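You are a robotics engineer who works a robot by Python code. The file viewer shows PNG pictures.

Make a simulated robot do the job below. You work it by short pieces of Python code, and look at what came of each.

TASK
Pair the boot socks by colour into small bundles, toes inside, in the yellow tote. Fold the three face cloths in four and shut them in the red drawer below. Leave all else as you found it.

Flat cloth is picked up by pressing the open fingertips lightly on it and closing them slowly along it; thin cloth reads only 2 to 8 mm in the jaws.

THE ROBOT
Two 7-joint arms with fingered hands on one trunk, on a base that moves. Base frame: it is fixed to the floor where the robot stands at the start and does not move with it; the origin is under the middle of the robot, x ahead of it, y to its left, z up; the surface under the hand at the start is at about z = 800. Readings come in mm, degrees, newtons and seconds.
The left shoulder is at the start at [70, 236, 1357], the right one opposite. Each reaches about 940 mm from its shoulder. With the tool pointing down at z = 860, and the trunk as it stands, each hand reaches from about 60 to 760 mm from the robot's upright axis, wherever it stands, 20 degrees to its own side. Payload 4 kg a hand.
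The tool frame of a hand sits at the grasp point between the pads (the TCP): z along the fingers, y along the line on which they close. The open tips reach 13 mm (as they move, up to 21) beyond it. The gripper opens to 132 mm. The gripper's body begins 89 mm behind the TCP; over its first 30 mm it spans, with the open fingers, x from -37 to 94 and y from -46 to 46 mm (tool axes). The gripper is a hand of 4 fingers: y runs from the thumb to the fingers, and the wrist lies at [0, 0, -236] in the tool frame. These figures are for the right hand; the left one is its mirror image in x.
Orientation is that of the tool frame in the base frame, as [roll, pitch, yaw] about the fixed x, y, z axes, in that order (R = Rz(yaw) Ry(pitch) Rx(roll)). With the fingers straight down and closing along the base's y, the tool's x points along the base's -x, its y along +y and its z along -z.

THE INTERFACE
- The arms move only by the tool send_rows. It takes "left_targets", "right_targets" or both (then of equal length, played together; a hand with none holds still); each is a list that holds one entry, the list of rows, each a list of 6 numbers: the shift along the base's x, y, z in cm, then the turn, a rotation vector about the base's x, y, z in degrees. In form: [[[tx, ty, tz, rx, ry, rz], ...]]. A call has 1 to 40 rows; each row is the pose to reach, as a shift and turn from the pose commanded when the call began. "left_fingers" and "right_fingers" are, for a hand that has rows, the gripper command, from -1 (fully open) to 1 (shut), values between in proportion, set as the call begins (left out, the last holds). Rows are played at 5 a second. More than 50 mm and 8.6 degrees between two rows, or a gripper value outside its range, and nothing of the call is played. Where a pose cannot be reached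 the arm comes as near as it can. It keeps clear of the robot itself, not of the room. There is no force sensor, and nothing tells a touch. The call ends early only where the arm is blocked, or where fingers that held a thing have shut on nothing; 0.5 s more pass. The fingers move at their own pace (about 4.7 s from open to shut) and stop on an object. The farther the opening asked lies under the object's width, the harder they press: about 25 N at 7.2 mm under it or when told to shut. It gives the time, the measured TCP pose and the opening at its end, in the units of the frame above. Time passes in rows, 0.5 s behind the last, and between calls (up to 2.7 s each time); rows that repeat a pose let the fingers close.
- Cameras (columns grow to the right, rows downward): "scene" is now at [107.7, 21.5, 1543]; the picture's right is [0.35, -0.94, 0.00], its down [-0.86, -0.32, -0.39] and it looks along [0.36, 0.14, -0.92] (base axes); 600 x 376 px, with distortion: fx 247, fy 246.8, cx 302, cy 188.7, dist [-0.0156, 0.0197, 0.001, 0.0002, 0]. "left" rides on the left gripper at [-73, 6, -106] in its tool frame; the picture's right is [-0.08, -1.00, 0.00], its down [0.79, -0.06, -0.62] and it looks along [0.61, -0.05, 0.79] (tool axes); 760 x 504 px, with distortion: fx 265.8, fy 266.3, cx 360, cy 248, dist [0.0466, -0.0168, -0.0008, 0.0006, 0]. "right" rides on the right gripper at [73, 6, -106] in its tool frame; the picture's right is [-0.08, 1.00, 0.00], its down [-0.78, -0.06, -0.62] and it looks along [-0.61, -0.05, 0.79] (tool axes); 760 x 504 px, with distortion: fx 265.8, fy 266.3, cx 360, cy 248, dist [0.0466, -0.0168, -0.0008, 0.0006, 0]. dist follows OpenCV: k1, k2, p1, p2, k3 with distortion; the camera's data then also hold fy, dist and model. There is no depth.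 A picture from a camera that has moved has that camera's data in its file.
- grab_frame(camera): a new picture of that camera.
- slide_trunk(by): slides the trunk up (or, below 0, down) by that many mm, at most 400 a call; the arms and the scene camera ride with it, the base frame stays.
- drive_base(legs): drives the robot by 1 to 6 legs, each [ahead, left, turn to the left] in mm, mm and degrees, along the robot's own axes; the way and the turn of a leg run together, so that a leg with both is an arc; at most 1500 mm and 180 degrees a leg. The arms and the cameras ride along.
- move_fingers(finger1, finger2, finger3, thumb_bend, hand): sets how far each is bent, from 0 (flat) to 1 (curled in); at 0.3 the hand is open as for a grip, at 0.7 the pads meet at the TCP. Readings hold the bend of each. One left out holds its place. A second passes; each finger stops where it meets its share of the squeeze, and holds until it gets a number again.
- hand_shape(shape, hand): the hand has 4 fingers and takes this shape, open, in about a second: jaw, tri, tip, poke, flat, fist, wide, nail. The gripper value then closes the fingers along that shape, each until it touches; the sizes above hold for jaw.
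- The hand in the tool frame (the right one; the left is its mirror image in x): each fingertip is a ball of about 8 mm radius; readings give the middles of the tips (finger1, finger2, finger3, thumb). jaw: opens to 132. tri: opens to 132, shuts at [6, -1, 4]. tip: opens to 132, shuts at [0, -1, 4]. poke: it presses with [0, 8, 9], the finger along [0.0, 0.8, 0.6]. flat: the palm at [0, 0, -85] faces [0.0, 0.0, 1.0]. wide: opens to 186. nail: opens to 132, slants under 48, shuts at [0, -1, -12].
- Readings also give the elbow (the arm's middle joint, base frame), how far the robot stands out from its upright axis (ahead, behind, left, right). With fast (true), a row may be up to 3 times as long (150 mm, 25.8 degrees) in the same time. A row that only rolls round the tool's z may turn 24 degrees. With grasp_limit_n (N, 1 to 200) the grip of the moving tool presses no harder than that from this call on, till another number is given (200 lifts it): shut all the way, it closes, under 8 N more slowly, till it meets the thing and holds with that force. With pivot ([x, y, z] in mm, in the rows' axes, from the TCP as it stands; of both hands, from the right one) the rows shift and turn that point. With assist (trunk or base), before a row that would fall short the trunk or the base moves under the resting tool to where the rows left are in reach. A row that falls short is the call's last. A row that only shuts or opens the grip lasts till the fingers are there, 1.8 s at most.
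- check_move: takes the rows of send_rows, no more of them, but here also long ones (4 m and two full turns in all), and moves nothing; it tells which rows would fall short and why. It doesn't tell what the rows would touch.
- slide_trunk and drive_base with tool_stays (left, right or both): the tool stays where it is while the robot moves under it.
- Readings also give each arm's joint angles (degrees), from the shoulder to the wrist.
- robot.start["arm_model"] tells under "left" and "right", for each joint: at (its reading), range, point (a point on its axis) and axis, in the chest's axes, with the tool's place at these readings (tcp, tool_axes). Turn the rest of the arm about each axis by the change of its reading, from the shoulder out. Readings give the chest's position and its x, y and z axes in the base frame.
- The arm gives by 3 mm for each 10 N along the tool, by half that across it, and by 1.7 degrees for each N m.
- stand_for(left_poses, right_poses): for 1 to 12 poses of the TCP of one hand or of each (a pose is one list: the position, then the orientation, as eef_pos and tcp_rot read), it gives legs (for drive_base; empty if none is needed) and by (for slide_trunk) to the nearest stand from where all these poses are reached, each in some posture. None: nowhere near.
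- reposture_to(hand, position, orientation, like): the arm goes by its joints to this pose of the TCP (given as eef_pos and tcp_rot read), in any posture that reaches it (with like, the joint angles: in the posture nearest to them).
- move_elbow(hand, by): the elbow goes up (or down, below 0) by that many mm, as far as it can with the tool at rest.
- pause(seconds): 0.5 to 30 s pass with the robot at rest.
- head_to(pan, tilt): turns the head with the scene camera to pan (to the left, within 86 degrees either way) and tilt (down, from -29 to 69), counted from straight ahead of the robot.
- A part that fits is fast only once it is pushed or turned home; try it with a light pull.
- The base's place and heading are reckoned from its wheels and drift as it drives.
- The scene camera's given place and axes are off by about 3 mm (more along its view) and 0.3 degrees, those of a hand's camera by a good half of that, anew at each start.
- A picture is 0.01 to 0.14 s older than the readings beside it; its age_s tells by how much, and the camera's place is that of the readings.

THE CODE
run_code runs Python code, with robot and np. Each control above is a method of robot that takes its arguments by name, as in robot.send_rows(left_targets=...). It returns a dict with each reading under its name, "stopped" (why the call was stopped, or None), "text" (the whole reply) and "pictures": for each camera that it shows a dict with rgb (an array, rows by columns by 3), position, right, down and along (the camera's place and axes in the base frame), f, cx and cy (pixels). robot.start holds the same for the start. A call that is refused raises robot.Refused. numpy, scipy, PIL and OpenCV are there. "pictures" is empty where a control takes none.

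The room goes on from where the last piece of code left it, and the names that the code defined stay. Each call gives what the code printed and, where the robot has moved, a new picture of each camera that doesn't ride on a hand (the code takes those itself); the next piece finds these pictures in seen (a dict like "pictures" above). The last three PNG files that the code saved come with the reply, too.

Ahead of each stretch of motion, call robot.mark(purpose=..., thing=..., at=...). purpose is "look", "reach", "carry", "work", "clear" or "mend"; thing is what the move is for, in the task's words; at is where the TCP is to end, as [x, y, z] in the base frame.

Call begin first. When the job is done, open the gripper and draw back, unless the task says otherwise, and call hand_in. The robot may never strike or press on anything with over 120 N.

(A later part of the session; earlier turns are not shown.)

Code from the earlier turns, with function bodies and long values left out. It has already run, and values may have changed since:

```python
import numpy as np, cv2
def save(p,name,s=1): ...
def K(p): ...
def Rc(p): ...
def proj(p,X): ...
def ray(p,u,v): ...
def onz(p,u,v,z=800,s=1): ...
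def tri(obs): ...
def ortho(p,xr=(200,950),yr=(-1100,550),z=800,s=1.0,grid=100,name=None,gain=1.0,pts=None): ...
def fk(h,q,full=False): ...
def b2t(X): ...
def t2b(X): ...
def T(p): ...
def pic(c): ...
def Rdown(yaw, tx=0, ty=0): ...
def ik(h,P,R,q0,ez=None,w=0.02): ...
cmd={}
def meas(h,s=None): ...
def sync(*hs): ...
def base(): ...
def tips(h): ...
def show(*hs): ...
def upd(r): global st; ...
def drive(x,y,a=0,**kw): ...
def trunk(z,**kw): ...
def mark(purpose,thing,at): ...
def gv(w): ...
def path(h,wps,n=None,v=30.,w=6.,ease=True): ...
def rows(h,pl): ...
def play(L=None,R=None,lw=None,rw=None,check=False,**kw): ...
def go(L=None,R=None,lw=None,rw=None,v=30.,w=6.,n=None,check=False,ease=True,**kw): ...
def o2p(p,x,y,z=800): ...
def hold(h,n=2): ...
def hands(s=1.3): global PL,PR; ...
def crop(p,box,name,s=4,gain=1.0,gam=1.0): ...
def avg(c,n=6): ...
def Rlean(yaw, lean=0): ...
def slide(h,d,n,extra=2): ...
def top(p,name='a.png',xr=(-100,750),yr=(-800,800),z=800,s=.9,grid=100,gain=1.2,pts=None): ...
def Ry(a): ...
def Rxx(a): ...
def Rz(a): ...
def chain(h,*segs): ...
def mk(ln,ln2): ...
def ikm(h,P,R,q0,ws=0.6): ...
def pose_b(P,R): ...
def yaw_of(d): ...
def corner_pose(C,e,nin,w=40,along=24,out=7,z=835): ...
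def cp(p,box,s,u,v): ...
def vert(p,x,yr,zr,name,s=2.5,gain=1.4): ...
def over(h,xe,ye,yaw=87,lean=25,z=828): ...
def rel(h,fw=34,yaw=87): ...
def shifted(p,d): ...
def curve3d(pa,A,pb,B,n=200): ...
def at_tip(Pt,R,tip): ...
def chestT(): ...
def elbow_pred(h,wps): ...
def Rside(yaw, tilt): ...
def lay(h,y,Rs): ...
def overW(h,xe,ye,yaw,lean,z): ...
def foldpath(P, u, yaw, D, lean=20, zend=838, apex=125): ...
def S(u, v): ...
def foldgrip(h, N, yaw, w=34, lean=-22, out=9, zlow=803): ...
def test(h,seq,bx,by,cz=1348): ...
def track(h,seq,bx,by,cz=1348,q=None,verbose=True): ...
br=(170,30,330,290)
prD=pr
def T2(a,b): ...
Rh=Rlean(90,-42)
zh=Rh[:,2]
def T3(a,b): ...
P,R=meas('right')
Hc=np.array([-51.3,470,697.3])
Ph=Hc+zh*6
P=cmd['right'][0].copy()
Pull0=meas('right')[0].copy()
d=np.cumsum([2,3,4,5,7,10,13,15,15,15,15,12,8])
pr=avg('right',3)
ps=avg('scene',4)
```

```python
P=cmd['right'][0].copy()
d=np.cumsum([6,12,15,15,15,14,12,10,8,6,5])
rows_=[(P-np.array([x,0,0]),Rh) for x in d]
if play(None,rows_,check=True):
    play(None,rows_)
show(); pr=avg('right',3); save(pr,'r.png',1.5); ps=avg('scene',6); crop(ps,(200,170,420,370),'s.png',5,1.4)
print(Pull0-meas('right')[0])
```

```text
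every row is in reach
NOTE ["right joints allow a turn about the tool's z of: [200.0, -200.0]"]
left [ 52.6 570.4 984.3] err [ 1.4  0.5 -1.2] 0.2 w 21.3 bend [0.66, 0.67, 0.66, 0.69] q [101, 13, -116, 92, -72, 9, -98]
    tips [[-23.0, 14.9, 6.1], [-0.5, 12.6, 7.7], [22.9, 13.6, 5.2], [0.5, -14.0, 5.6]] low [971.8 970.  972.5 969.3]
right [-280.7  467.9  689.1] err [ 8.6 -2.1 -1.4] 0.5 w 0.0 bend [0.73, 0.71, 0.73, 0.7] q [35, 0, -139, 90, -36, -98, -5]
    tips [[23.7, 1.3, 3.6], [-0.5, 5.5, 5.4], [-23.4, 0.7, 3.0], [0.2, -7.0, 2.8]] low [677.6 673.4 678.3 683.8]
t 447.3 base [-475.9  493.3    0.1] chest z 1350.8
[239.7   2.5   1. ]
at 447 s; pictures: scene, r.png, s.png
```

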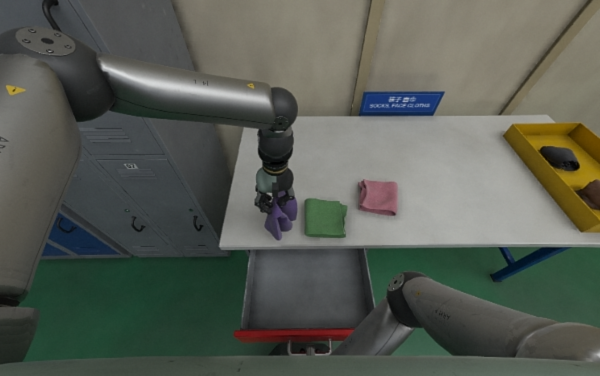

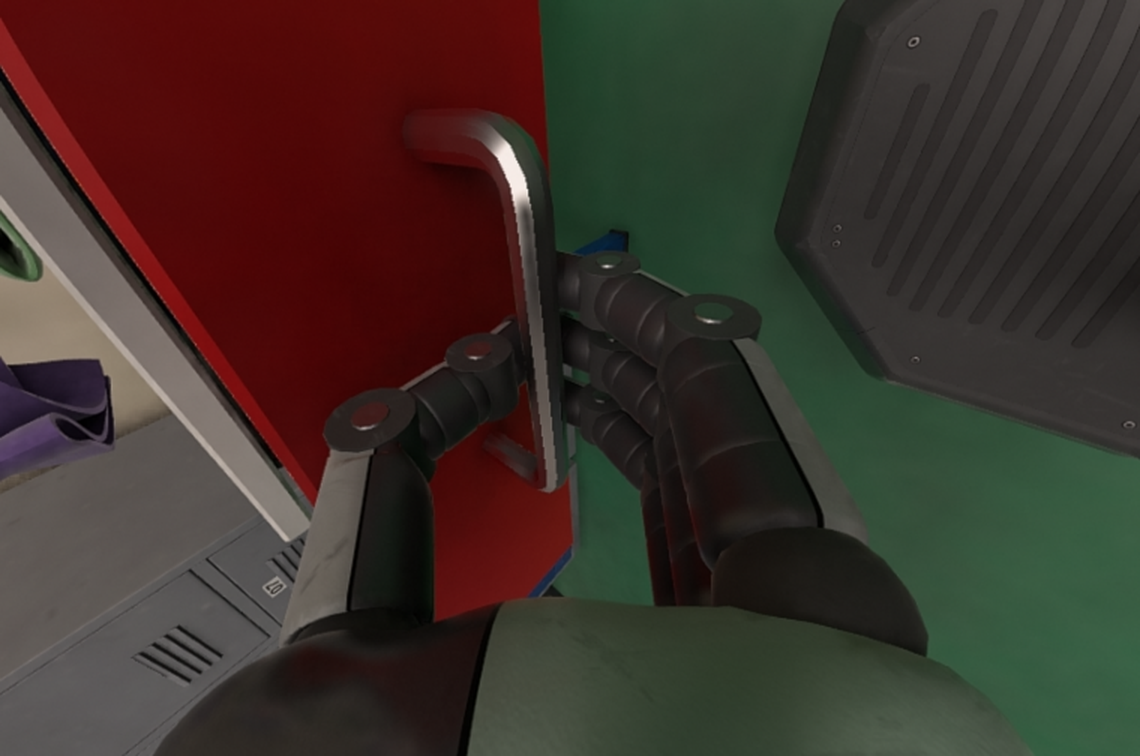

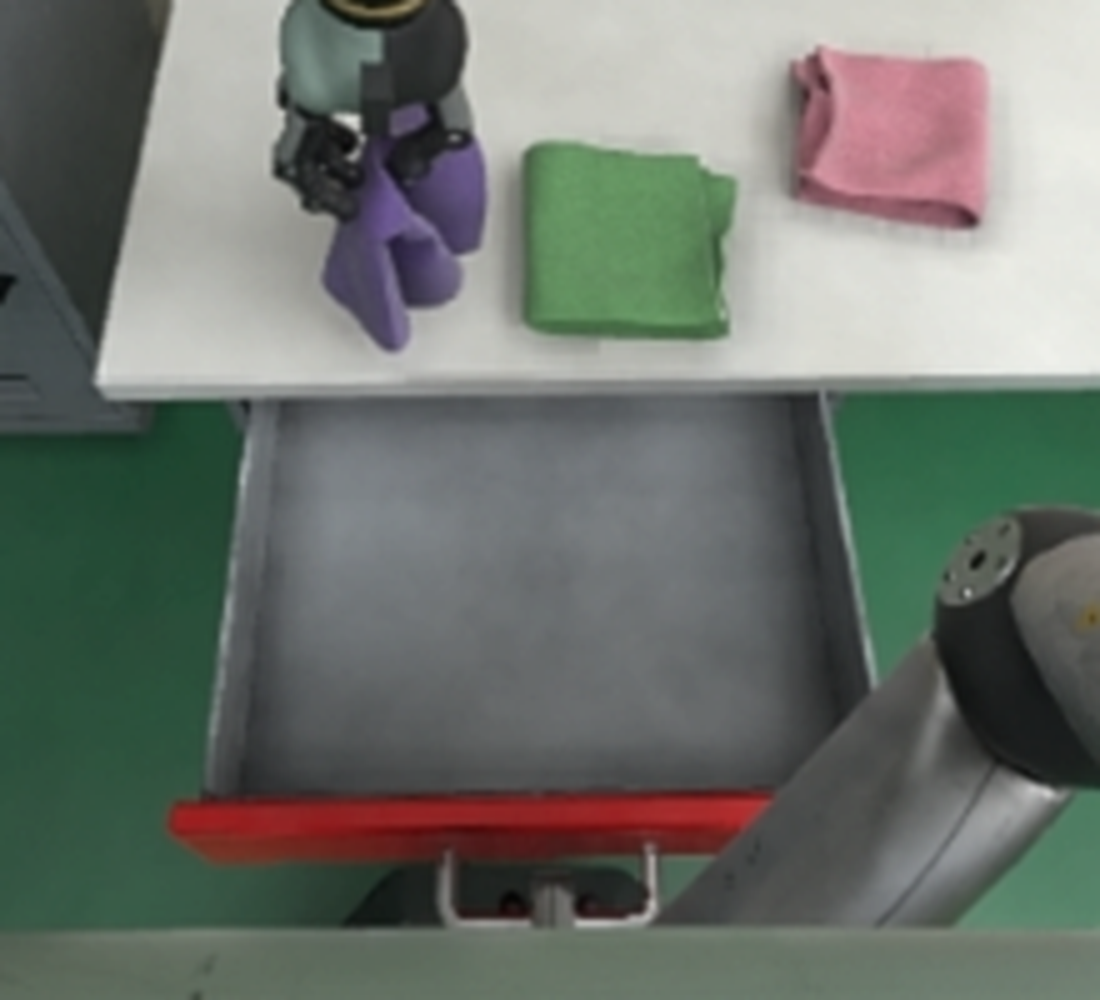

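```python
Pm=meas('right')[0]
mark('clear','red drawer',Pm-zh*45)
play(None,path('right',[(Pm+np.array([-2,0,0]),Rh)],n=4),rw=32)
Rr_=chain('right',([(Pm-zh*45,Rh),([-312,450,790],Rlean(92,-34)),([-270,380,870],Rlean(102,-22)),([-120,250,915],Rlean(125,-10)),([80,160,915],Rlean(155,-10)),([172,135,885],Rlean(165,-15))],dict(v=36,w=6.5)))
n=len(Rr_); print(n)
Lr=hold('left',n-13)+path('left',[([-40,500,985],Rlean(3,0)),([-125,405,930],Rlean(0,-10))],n=13)
if play(Lr,Rr_,check=True):
    mark('reach','pink face cloth',Rr_[-1][0])
    play(Lr,Rr_,rw=42)
show(); pl=avg('left',6); pr=avg('right',4); save(pl,'l.png',1.5); save(pr,'r.png',1.5); ps=avg('scene',6); crop(ps,(200,170,420,370),'s.png',5,1.4)
```

```text
NOTE ["right joints allow a turn about the tool's z of: [200.0, -200.0]"]
27
right hand would fall short: row 10, 11, 12, 13, 14, 15, 16, 17, 18, 19, 20, 21, 22, 23, 24, 25, 26, 27 (row 10: joint 4 at its end (1 is at the shoulder); short by 15.0 mm and 2.0 degrees; another posture of the arm reaches the last pose; with assist the robot looks for a place from which the rows are in reach)
left [ 52.  570.9 984.7] err [ 0.8  0.9 -0.8] 0.2 w 21.3 bend [0.66, 0.67, 0.66, 0.69] q [101, 13, -116, 92, -72, 9, -98]
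    tips [[-23.0, 14.9, 6.1], [-0.5, 12.6, 7.7], [22.9, 13.6, 5.2], [0.5, -14.0, 5.6]] low [972.2 970.4 972.9 969.7]
right [-282.   468.6  689.2] err [0.7 0.7 0.1] 0.2 w 31.1 bend [0.62, 0.62, 0.62, 0.59] q [35, 0, -139, 91, -36, -98, -5]
    tips [[22.4, 21.5, 4.7], [0.4, 20.7, 4.7], [-23.2, 21.2, 5.0], [0.3, -26.2, 3.0]] low [663.3 663.9 663.3 696.5]
t 448.6 base [-476.1  493.4    0.1] chest z 1351.0
at 449 s; pictures: scene, l.png, r.png, s.png
```

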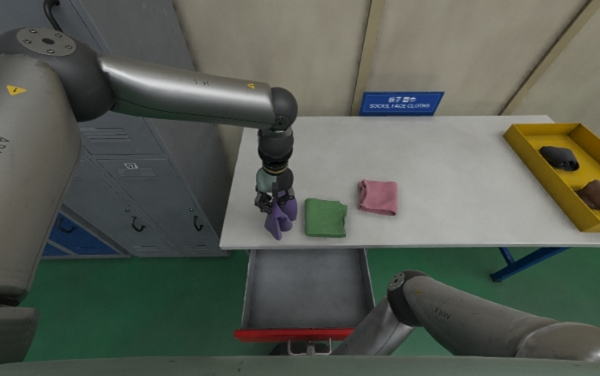

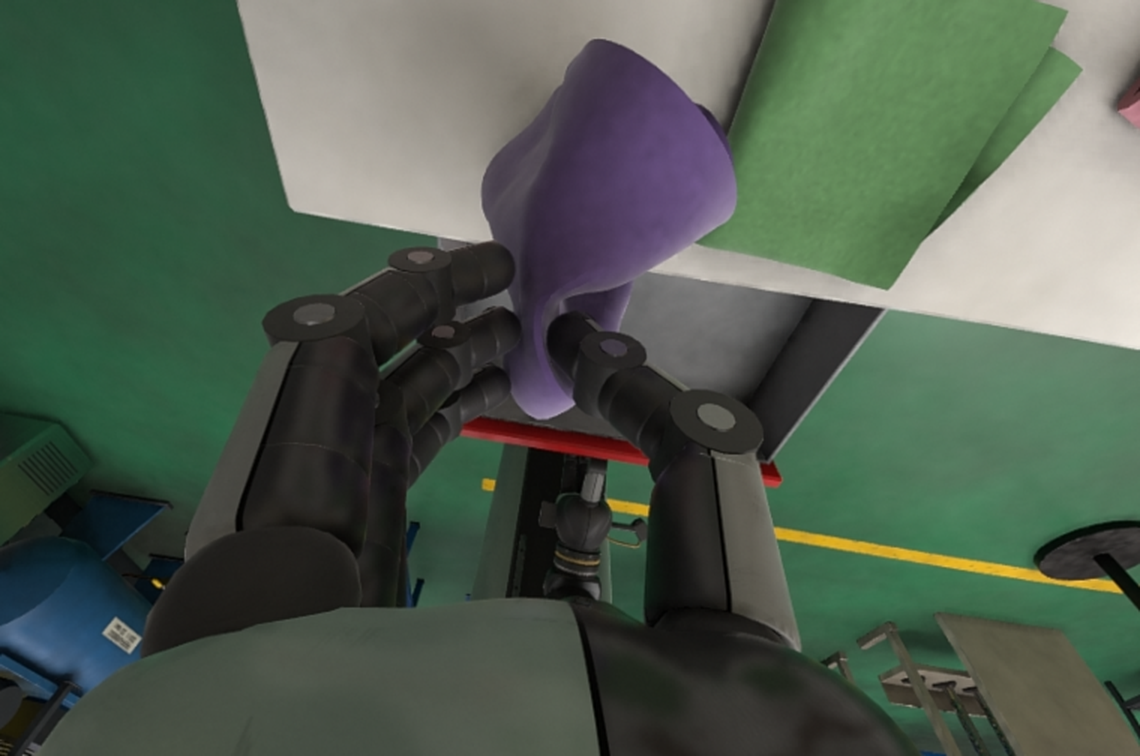

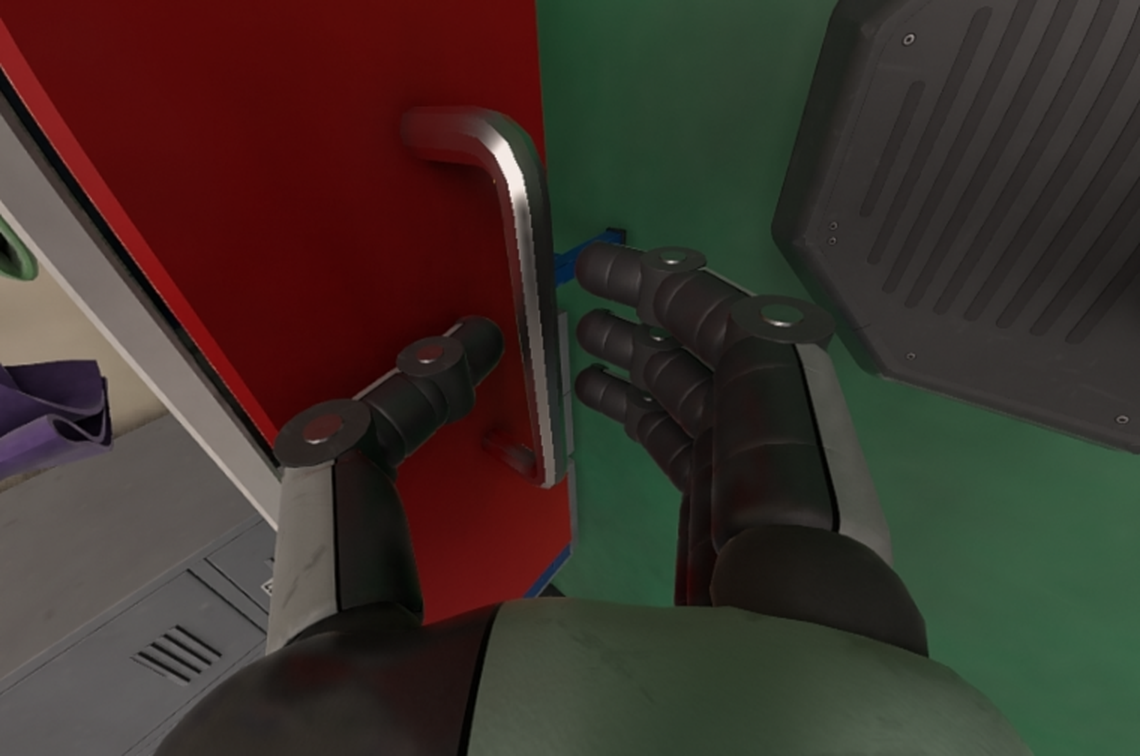

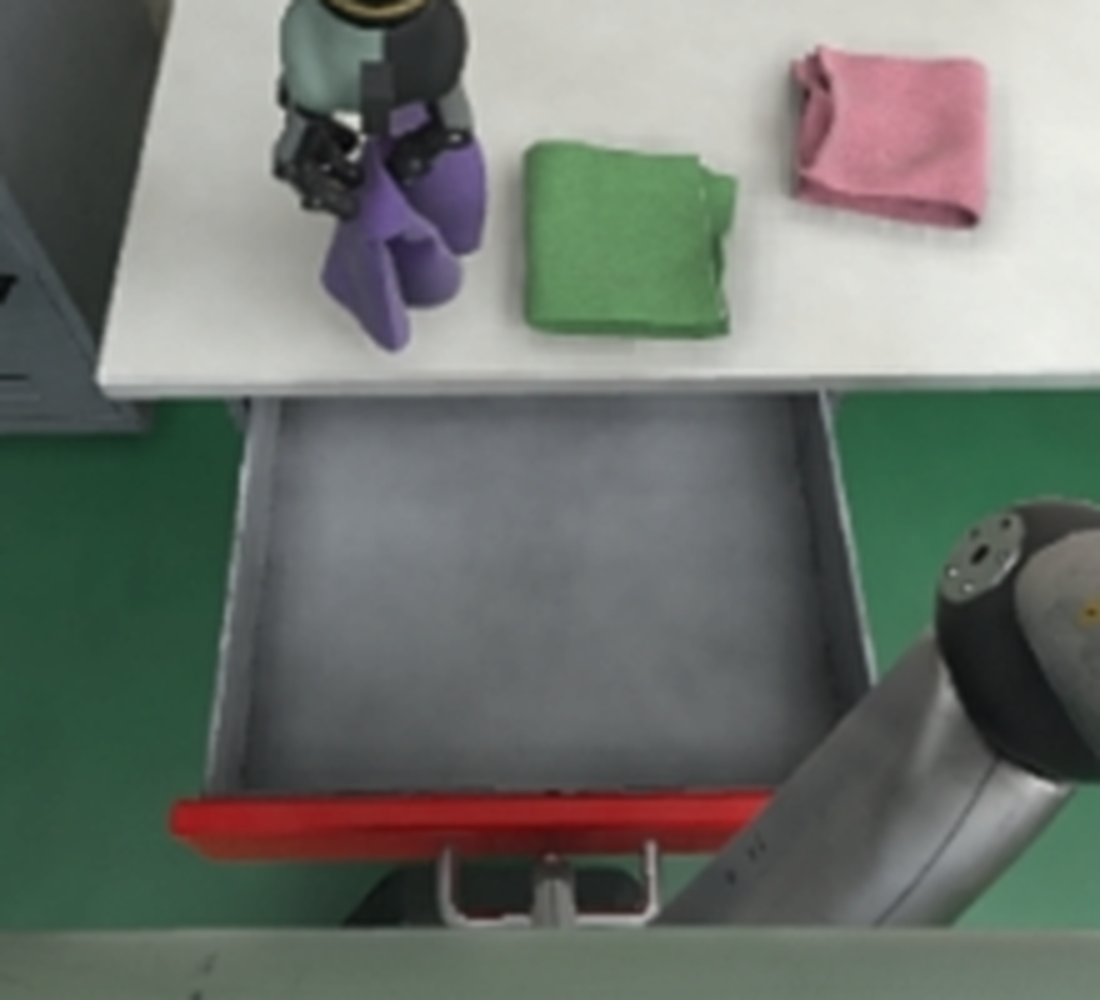

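```python
b=(200,170)
def line2(la,sa):
    # intersect the two planes through a line along x seen in both cameras
    A=[];B=[]
    for p,pts in ((pl,[((u+.5)/1.5-.5,(v+.5)/1.5-.5) for u,v in la]),(ps,[cp(ps,b,5,u,v)[1:] for u,v in sa])):
        n_=np.cross(ray(p,*pts[0]),ray(p,*pts[1])); n_/=np.linalg.norm(n_); A.append(n_[1:]); B.append(n_@p['position']-n_[0]*(-120))
    return np.linalg.solve(np.array(A),np.array(B))
print('right rim',line2([(880,309),(770,459)],[(822,400),(872,670)]),'right floor edge',line2([(812,299),(752,402)],[(795,400),(836,710)]))
for z in (755,): print('left rim',onz(*cp(ps,b,5,238,500),z),onz(*cp(ps,b,5,208,780),z))
print('left floor',onz(*cp(ps,b,5,270,500),668),onz(*cp(ps,b,5,243,780),668),'front inner',onz(*cp(ps,b,5,500,797),765))
Rr_=chain('right',([(Pm-zh*42,Rh),([-305,466,765],Rlean(90,-36)),([-268,455,822],Rlean(92,-26)),([-160,390,860],Rlean(108,-14)),([-10,270,895],Rlean(135,-10)),([110,170,905],Rlean(158,-12)),([170,138,880],Rlean(165,-15))],dict(v=36,w=6.5)))
n=len(Rr_); print(n)
Lr=hold('left',n-12)+path('left',[([-40,510,985],Rlean(3,0)),([-130,425,925],Rlean(0,-10))],n=12)
print(play(Lr,Rr_,check=True))
```

```text
right rim [266.8 728.5] right floor edge [270.5 641.3]
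left rim [-58.3 669.6 755. ] [-220.5  664.9  755. ]
left floor [-27.2 665.8 668. ] [-207.1  661.6  668. ] front inner [-230.6  497.2  765. ]
25
right hand would fall short: row 13, 14, 15, 16, 17, 18, 19, 20, 21, 22, 23, 24, 25 (row 13: the arm would meet the robot's body; short by 36.0 mm and 5.0 degrees; another posture of the arm reaches the last pose; with assist the robot looks for a place from which the rows are in reach)
False
at 449 s; pictures: scene
```

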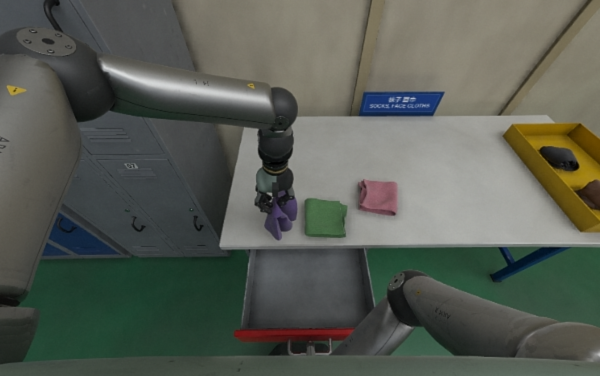

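```python
def tryR(W,**k):
    rr=chain('right',(W,dict(v=36,w=6.5))); print(len(rr),end=' '); play(None,rr,check=True); return rr
tail=[([-40,240,905],Rlean(135,-12)),([110,160,905],Rlean(158,-12)),([170,138,880],Rlean(165,-15))]
V=[ [(Pm-zh*42,Rh),([-312,400,745],Rlean(95,-38)),([-290,300,800],Rlean(105,-28)),([-200,240,860],Rlean(118,-18))]+tail,
    [(Pm-zh*42,Rh),([-305,430,765],Rlean(92,-38)),([-265,360,820],Rlean(100,-32)),([-160,290,865],Rlean(115,-22))]+tail,
    [(Pm-zh*42,Rh),([-305,466,765],Rlean(90,-40)),([-255,460,815],Rlean(90,-38)),([-140,420,835],Rlean(98,-30))]+tail]
RS=[tryR(w) for w in V]
for w in V[:2]:
    track('right',[(str(i),P_,R_) for i,(P_,R_) in enumerate(w)],-476,493,1350); print()
```

```text
27 right hand would fall short: row 10, 11, 12, 13, 14, 15, 16, 17, 18, 19, 20, 21, 22, 23, 24, 25, 26, 27 (row 10: joint 3, 5 at its end (1 is at the shoulder); short by 20.0 mm and 3.0 degrees; another posture of the arm reaches the last pose; with assist the robot looks for a place from which the rows are in reach)
25 right hand would fall short: row 10, 11, 12, 13, 14, 15, 16, 17, 18, 19, 20, 21, 22, 23, 24, 25 (row 10: joint 3, 5 at its end (1 is at the shoulder); short by 8.0 mm and 1.0 degrees; another posture of the arm reaches the last pose; with assist the robot looks for a place from which the rows are in reach)
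26 every row is in reach
   0 [  32.    4. -134.   97.  -40. -105.   -6.] 0.0 [-237.  257. 1044.]
   1 [  39.   12. -138.  111.  -49. -105.    1.] 0.0 [-208.  203. 1067.]
   2 [  55.   21. -147.  130.  -80.  -96.   28.] 0.0 [-150.  148. 1138.]
   3 [  76.   24. -147.  142.  -84.  -77.   19.] 49.5 [ -95.  133. 1248.]
   4 [  97.   58. -128.  120.  -48.  -15.  -80.] 0.1 [-197.  -23. 1356.]
   5 [  97.   46. -131.   82.  -45.   16. -118.] 0.0 [-147.   22. 1364.]
   6 [  90.   36. -133.   58.  -40.   32. -131.] 0.0 [-111.   69. 1330.]

   0 [  32.    4. -134.   97.  -40. -105.   -6.] 0.0 [-237.  257. 1044.]
   1 [  37.   13. -132.  113.  -41. -106.  -11.] 0.0 [-215.  198. 1063.]
   2 [  53.   26. -135.  132.  -52.  -96.   -8.] 0.0 [-160.  123. 1141.]
   3 [  83.   58. -142.  138.  -17.  -52.  -72.] 17.7 [-209.  -28. 1303.]
   4 [  99.   56. -131.  121.  -46.  -14.  -79.] 0.0 [-193.  -20. 1363.]
   5 [  99.   46. -133.   83.  -43.   16. -117.] 0.0 [-145.   25. 1368.]
   6 [  90.   36. -133.   58.  -39.   32. -130.] 0.0 [-111.   69. 1330.]
at 449 s; pictures: scene
```

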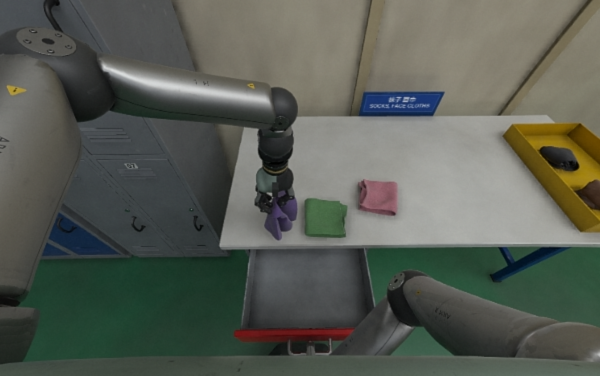

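```python
Rr_=chain('right',([(Pm-zh*42,Rh),([-305,466,768],Rlean(90,-40)),([-255,460,820],Rlean(90,-38)),([-140,420,840],Rlean(98,-30))]+tail,dict(v=36,w=6.5)))
n=len(Rr_)
Lr=hold('left',n-11)+path('left',[([-40,510,985],Rlean(3,0)),([-130,425,925],Rlean(0,-10))],n=11)
if play(Lr,Rr_,check=True):
    mark('reach','pink face cloth',Rr_[-1][0])
    play(Lr,Rr_,rw=42)
show(); pl=avg('left',6); pr=avg('right',4); save(pl,'l.png',1.5); save(pr,'r.png',1.5); ps=avg('scene',6); crop(ps,(200,170,420,370),'s.png',5,1.4)
```

```text
every row is in reach
NOTE ["left joints allow a turn about the tool's z of: [110.0, -250.0]", "right joints allow a turn about the tool's z of: [350.0, -50.0]"]
left [-129.1  424.8  924.1] err [ 0.9 -0.2 -0.9] 0.0 w 21.3 bend [0.66, 0.67, 0.66, 0.69] q [88, 6, -111, 114, -62, -13, -76]
    tips [[-23.0, 14.9, 6.1], [0.6, 10.8, 8.1], [22.9, 13.6, 5.2], [0.5, -14.0, 5.6]] low [907.5 906.2 908.6 913. ]
right [171.3 139.  880. ] err [ 1.3  1.  -0. ] 0.3 w 40.9 bend [0.57, 0.57, 0.57, 0.58] q [72, 39, -87, 49, -68, 9, -156]
    tips [[23.8, 28.0, 5.2], [-0.7, 28.1, 5.1], [-23.1, 29.1, 5.3], [-0.8, -30.8, 4.6]] low [859.8 859.9 859.4 875.4]
t 455.1 base [-475.9  493.3    0.1] chest z 1350.9
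at 456 s; pictures: scene, l.png, r.png, s.png
```

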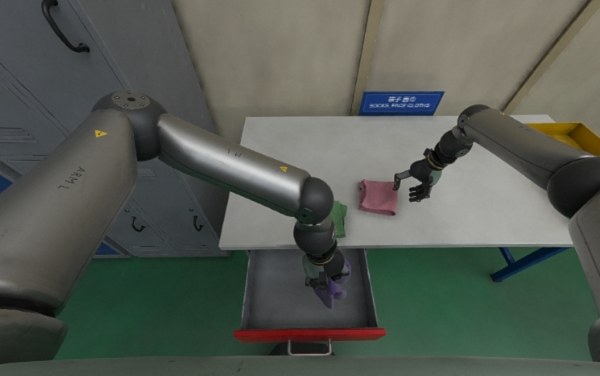

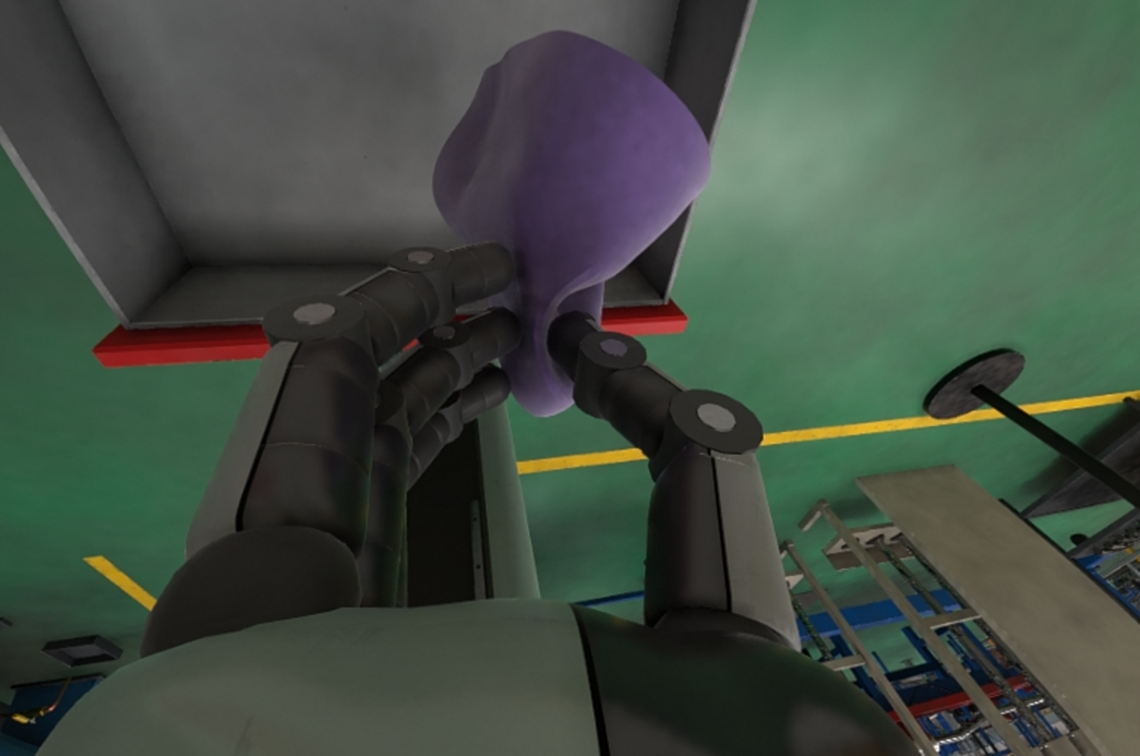

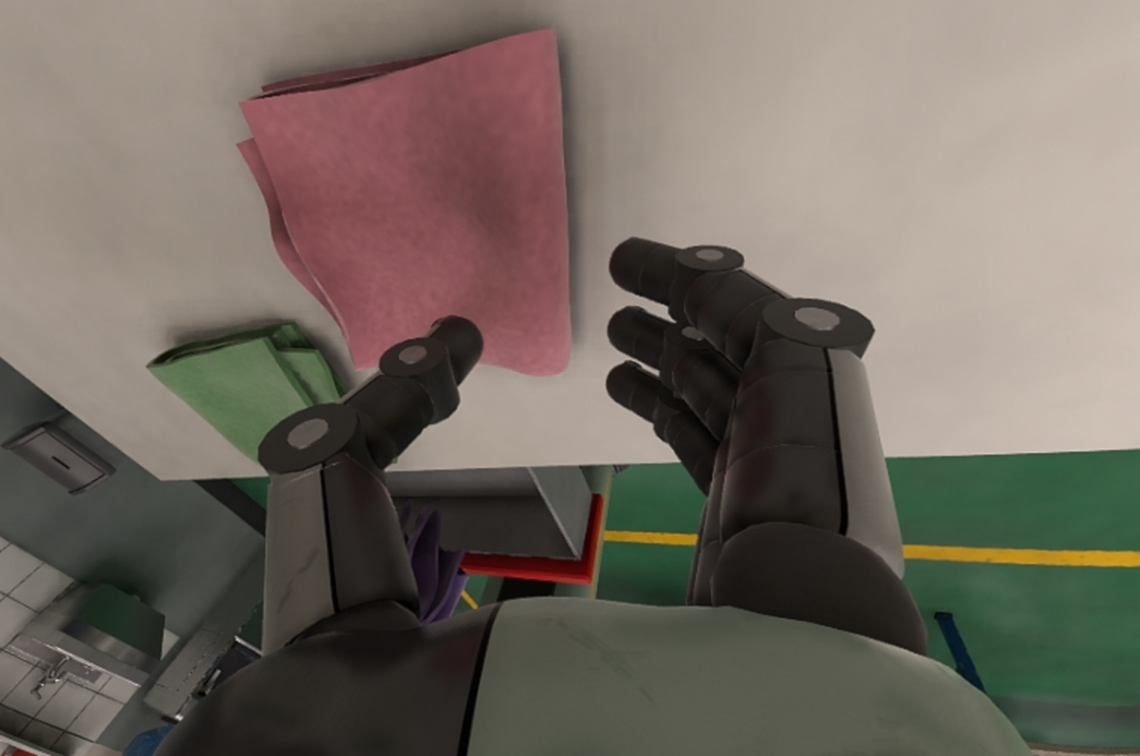

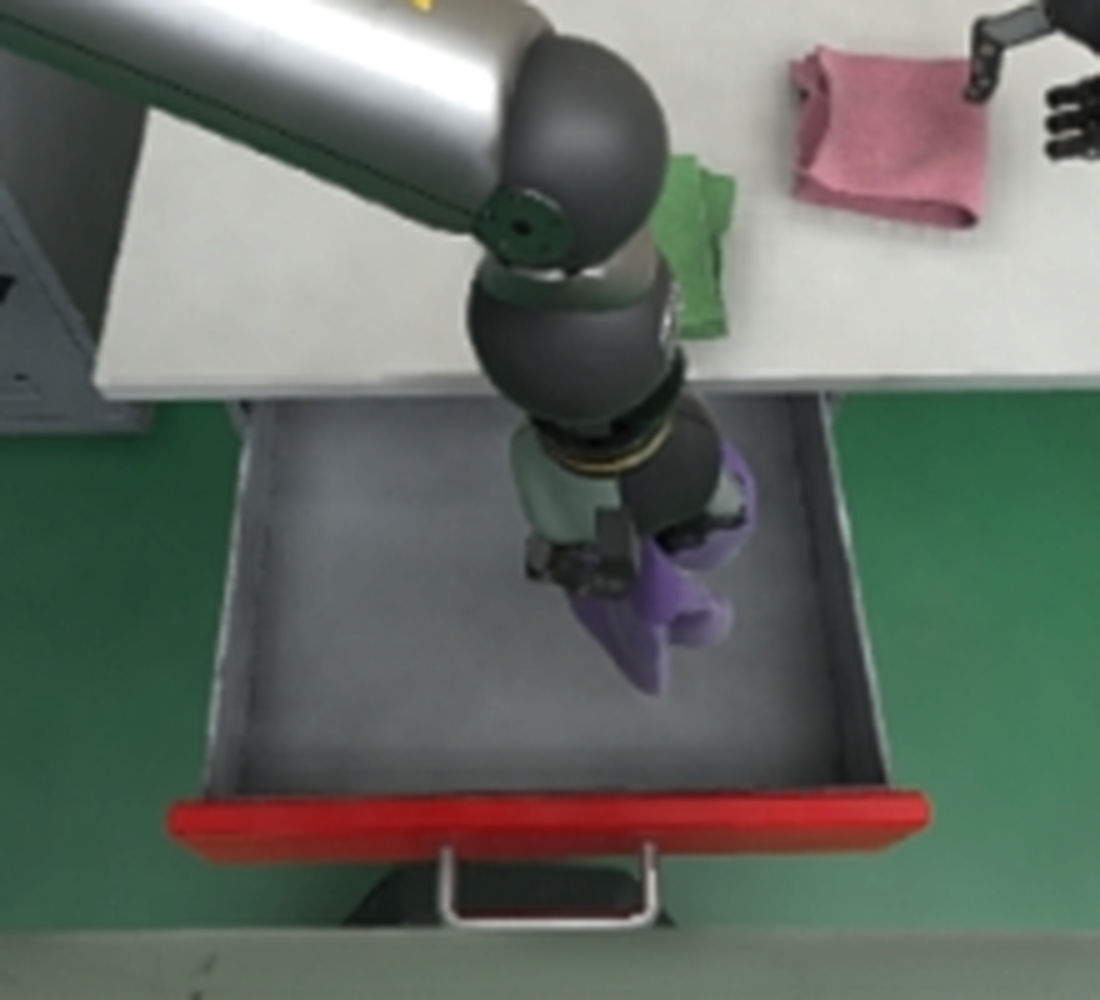

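```python
pl=avg('left',6); pr=avg('right',6)
print('rim FR',tri([(pl,667,301,1.5),(pr,583,557,1.5),cp(ps,b,5,888,790)]),tri([(pl,667,301,1.5),(pr,583,557,1.5)]))
print('front corner L',tri([(pl,94,353,1.5),cp(ps,b,5,168,828)]),'front corner R',tri([(pl,688,320,1.5),cp(ps,b,5,930,815)]))
for z in (745,755,765): print('rim FL',onz(pl,130,325,z,1.5),' FR',onz(pl,666,300,z,1.5), onz(*cp(ps,b,5,205,798),z))
for z in (655,665,675): print('floor FL',onz(pl,191,266,z,1.5),onz(pl,60,2,z,1.5),' right edge',onz(pl,678,5,z,1.5),' FR by right cam',onz(pr,541,496,z,1.5))
crop(pl,(0,100,260,260),'l.png',5,1.6); crop(pr,(250,290,430,420),'r.png',6,2)
```

```text
rim FR (array([-221.5,  266.4,  733.2]), [3.5, 5.1, 2.3]) (array([-221.3,  265.1,  733.6]), [4.2, 4.2])
front corner L (array([-240.1,  686.3,  757.6]), [5.3, 5.3]) front corner R (array([-234.5,  247.5,  739.8]), [1.3, 1.3])
rim FL [-224.2  671.2  745. ]  FR [-210.3  277.1  745. ] [-227.   666.3  745. ]
rim FL [-218.3  663.3  755. ]  FR [-204.8  283.1  755. ] [-228.5  664.1  755. ]
rim FL [-212.3  655.5  765. ]  FR [-199.4  289.2  765. ] [-229.9  661.9  765. ]
floor FL [-221.3  672.3  655. ] [-54.1 676.2 655. ]  right edge [-23.  284.5 655. ]  FR by right cam [-216.   339.6  655. ]
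floor FL [-216.9  666.3  665. ] [-54.1 670.1 665. ]  right edge [-23.9 288.9 665. ]  FR by right cam [-202.2  331.8  665. ]
floor FL [-212.4  660.3  675. ] [-54.1 664.  675. ]  right edge [-24.8 293.3 675. ]  FR by right cam [-188.4  324.1  675. ]
at 456 s; pictures: l.png, r.png
```

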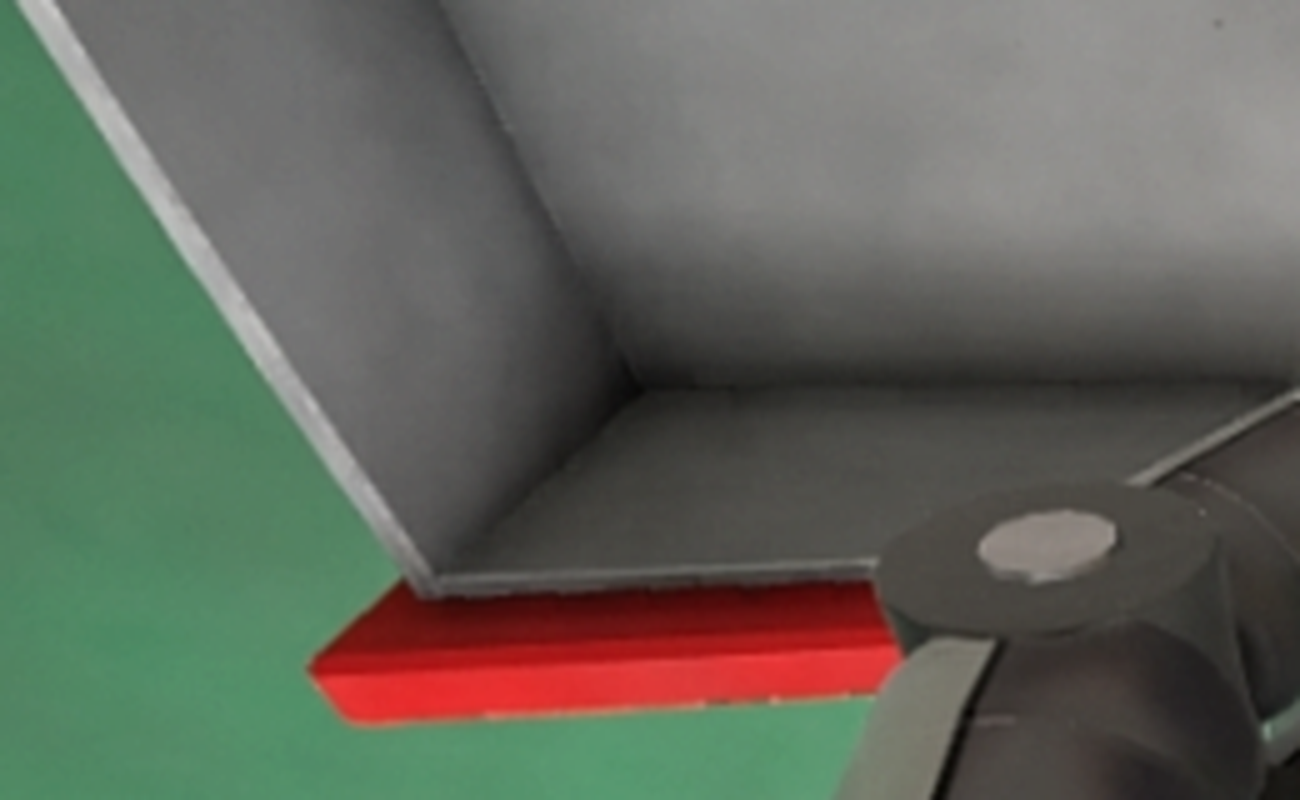

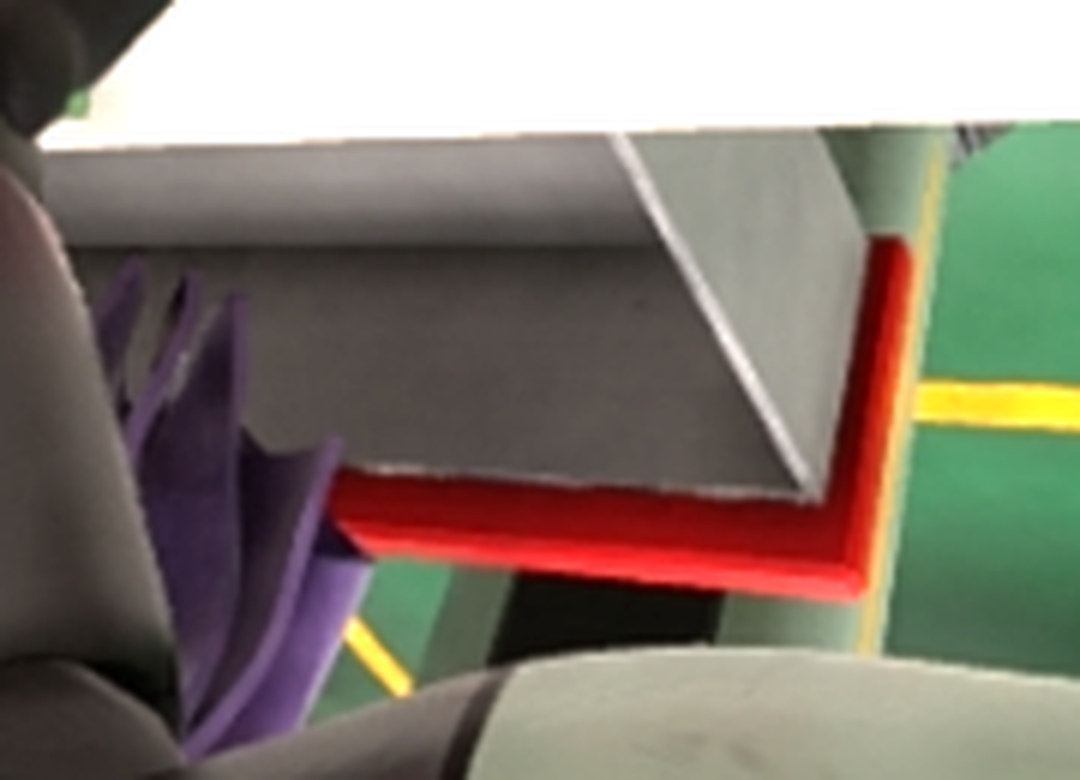

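```python
W=[([-112,388,855],Rlean(0,-20)),([-110,374,800],Rlean(0,-28)),([-119,394,762],Rlean(0,-32)),([-135,432,727],Rlean(0,-35)),([-149,468,703],Rlean(0,-35))]
if go(W,v=20,check=True):
    mark('carry','purple face cloth',(-153,480,690))
    go(W,v=18)
show(); pl=avg('left',6); pr=avg('right',4); save(pl,'l.png',1.5); crop(pr,(220,280,430,420),'r.png',5,2); ps=avg('scene',6); crop(ps,(230,235,390,345),'s.png',7,1.6)
```

```text
every row is in reach
NOTE ["left joints allow a turn about the tool's z of: [50.0, -360.0]"]
left [-148.2  468.3  702.4] err [ 0.8  0.3 -0.6] 0.2 w 21.3 bend [0.66, 0.67, 0.66, 0.69] q [54, 27, -123, 92, -10, -12, -132]
    tips [[-23.0, 14.9, 6.1], [-0.3, 10.9, 7.0], [23.2, 15.7, 5.0], [-0.7, -13.2, 4.1]] low [680.8 682.4 681.4 698.6]
right [171.3 139.1 879.6] err [ 1.3  1.1 -0.4] 0.3 w 40.9 bend [0.57, 0.57, 0.57, 0.58] q [72, 39, -88, 48, -68, 9, -156]
    tips [[23.8, 28.0, 5.2], [-0.7, 28.1, 5.1], [-23.1, 29.1, 5.3], [-0.8, -30.8, 4.6]] low [859.4 859.5 859.  875. ]
t 460.2 base [-476.   493.4    0.1] chest z 1351.3
at 460 s; pictures: scene, l.png, r.png, s.png
```

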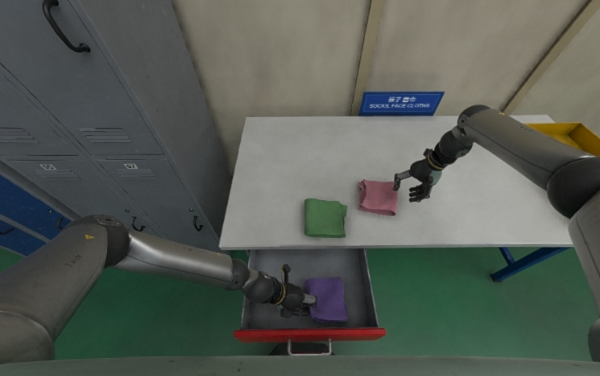

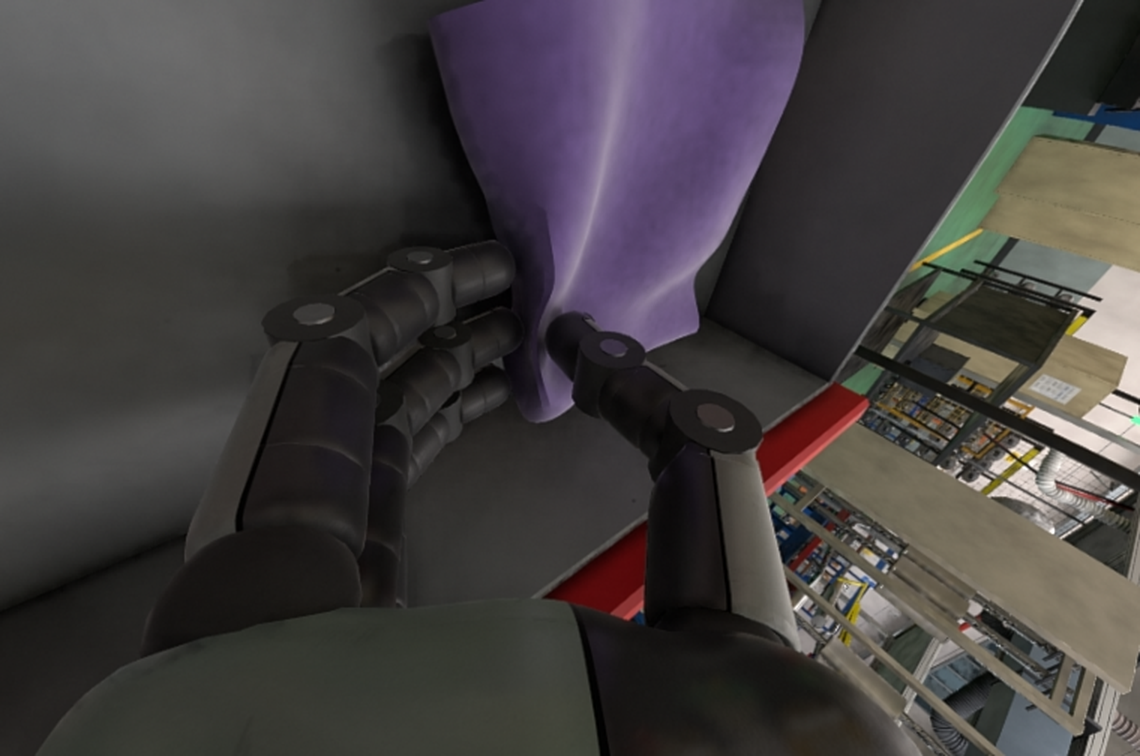

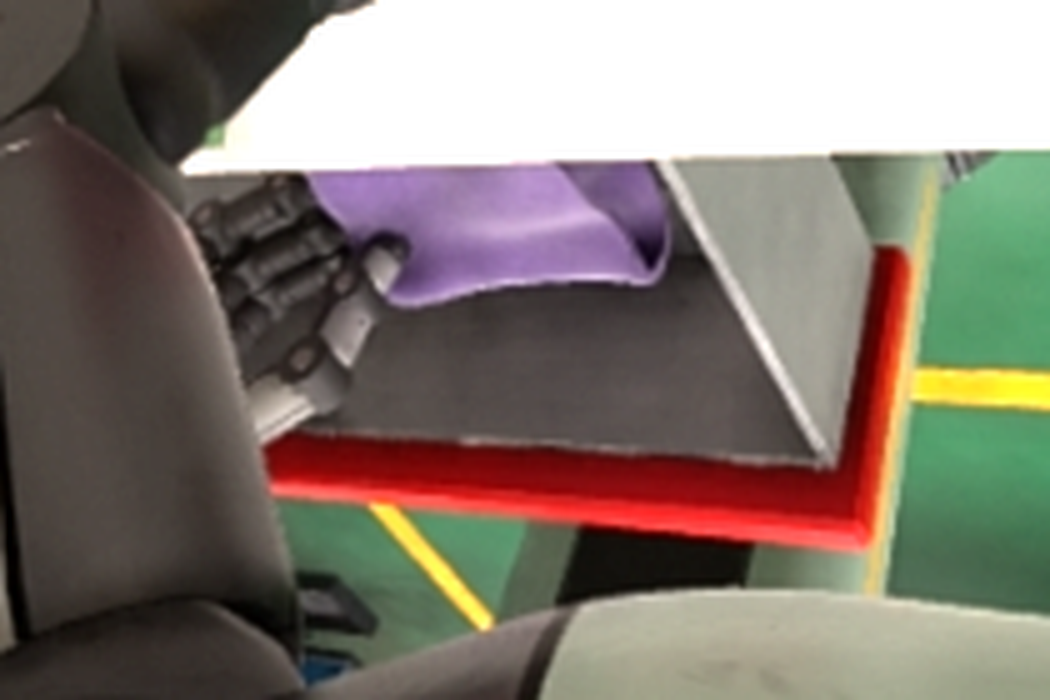

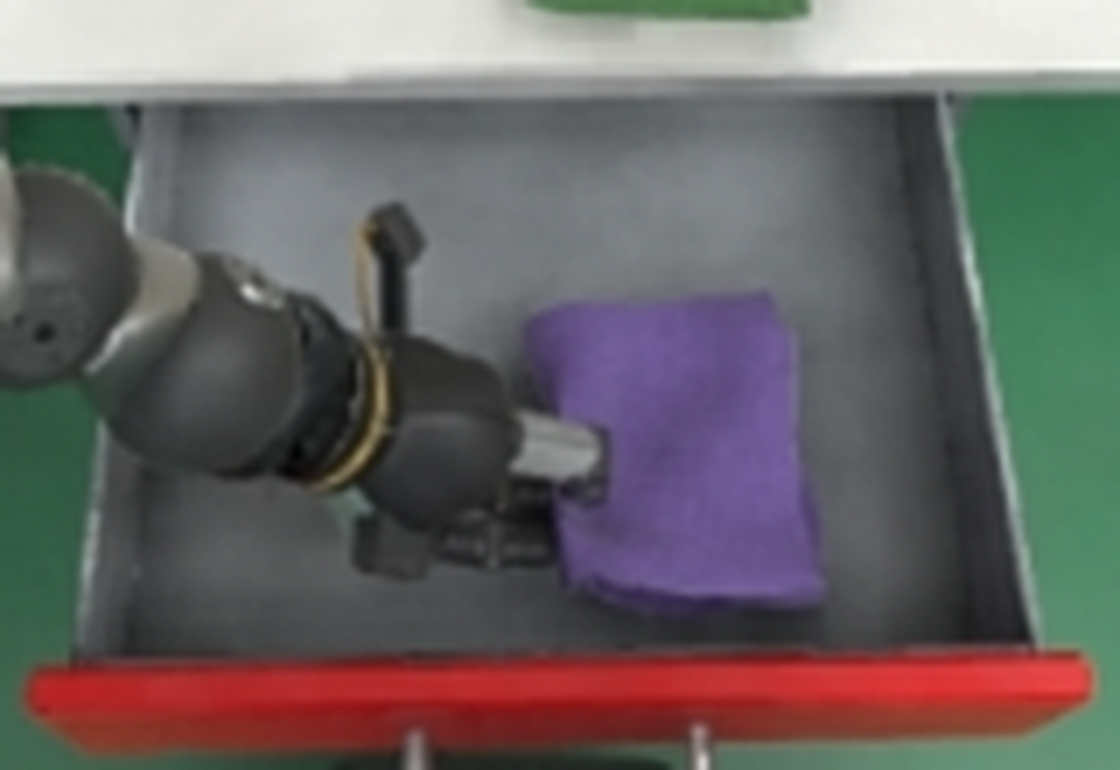

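```python
for z in (735,745,755): print('rim FR',onz(pl,832,381,z,1.5))
for z in (645,655,665): print('floor FR',onz(pl,704,316,z,1.5),' front edge',onz(pl,185,535,z,1.5),onz(pl,3,610,z,1.5),' right edge',onz(pl,820,3,z,1.5))
print(pl['position'])
top(ps,'a.png',(-260,20),(250,700),z=675,s=2.5,grid=50,gain=1.6)
```

```text
rim FR [-224.9  255.3  735. ]
rim FR [-195.5  309.5  745. ]
rim FR [-166.1  363.8  755. ]
floor FR [-220.5  268.6  645. ]  front edge [-231.5  587.2  645. ] [-232.6  636.5  645. ]  right edge [-48.  274.1 645. ]
floor FR [-210.1  287.3  655. ]  front edge [-220.4  583.4  655. ] [-221.4  629.2  655. ]  right edge [-49.9 292.4 655. ]
floor FR [-199.8  306.   665. ]  front edge [-209.2  579.5  665. ] [-210.2  621.8  665. ]  right edge [-51.7 310.8 665. ]
[-74.3 533.  786.2]
at 460 s; pictures: a.png
```

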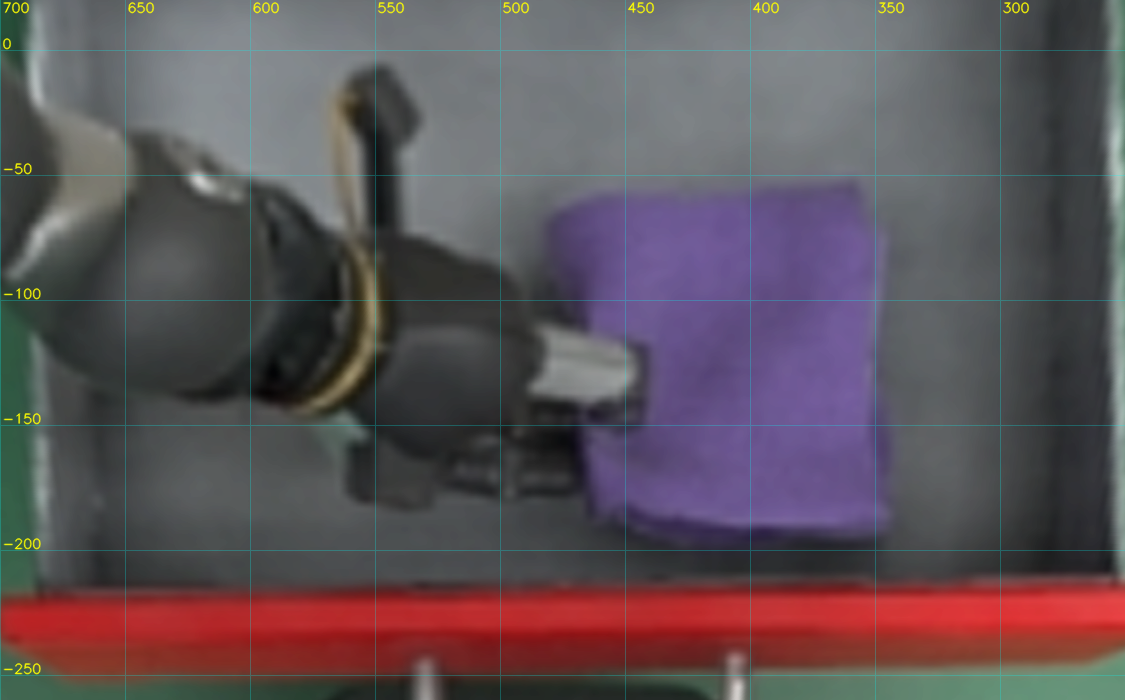

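```python
go([([-150,477,686],Rlean(0,-35))],n=3)
P=cmd['left'][0]
Lr=chain('left',([(P+np.array([0,26,6]),Rlean(0,-28))],dict(n=7,ease=False)),([(P+np.array([0,36,45]),Rlean(0,-22)),([-135,515,810],Rlean(0,-16)),([-70,505,885],Rlean(0,-15))],dict(v=28)))
if play(Lr,check=True):
    mark('clear','purple face cloth',Lr[-1][0])
    play(Lr,lw=44)
show(); pl=avg('left',6); pr=avg('right',4); save(pl,'l.png',1.5); crop(pr,(220,280,430,420),'r.png',5,2); ps=avg('scene',6); crop(ps,(230,235,390,345),'s.png',7,1.6)
```

```text
NOTE ["left joints allow a turn about the tool's z of: [50.0, -360.0]"]
every row is in reach
NOTE ["left joints allow a turn about the tool's z of: [80.0, -280.0]"]
left [-69.1 505.1 885. ] err [ 0.9  0.1 -0. ] 0.2 w 43.0 bend [0.57, 0.57, 0.57, 0.57] q [82, 26, -112, 112, -54, -14, -100]
    tips [[-22.9, 29.7, 6.0], [-0.4, 29.3, 5.6], [23.6, 30.7, 5.7], [-0.3, -30.4, 4.2]] low [863.6 864.1 863.6 880.8]
right [171.3 139.  879.7] err [ 1.3  1.  -0.3] 0.3 w 40.9 bend [0.57, 0.57, 0.57, 0.58] q [72, 39, -87, 48, -68, 9, -156]
    tips [[23.8, 28.0, 5.2], [-0.7, 28.1, 5.1], [-23.1, 29.1, 5.3], [-0.8, -30.8, 4.6]] low [859.5 859.6 859.1 875.1]
t 465.4 base [-475.9  493.3    0.1] chest z 1351.5
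at 465 s; pictures: scene, l.png, r.png, s.png
```

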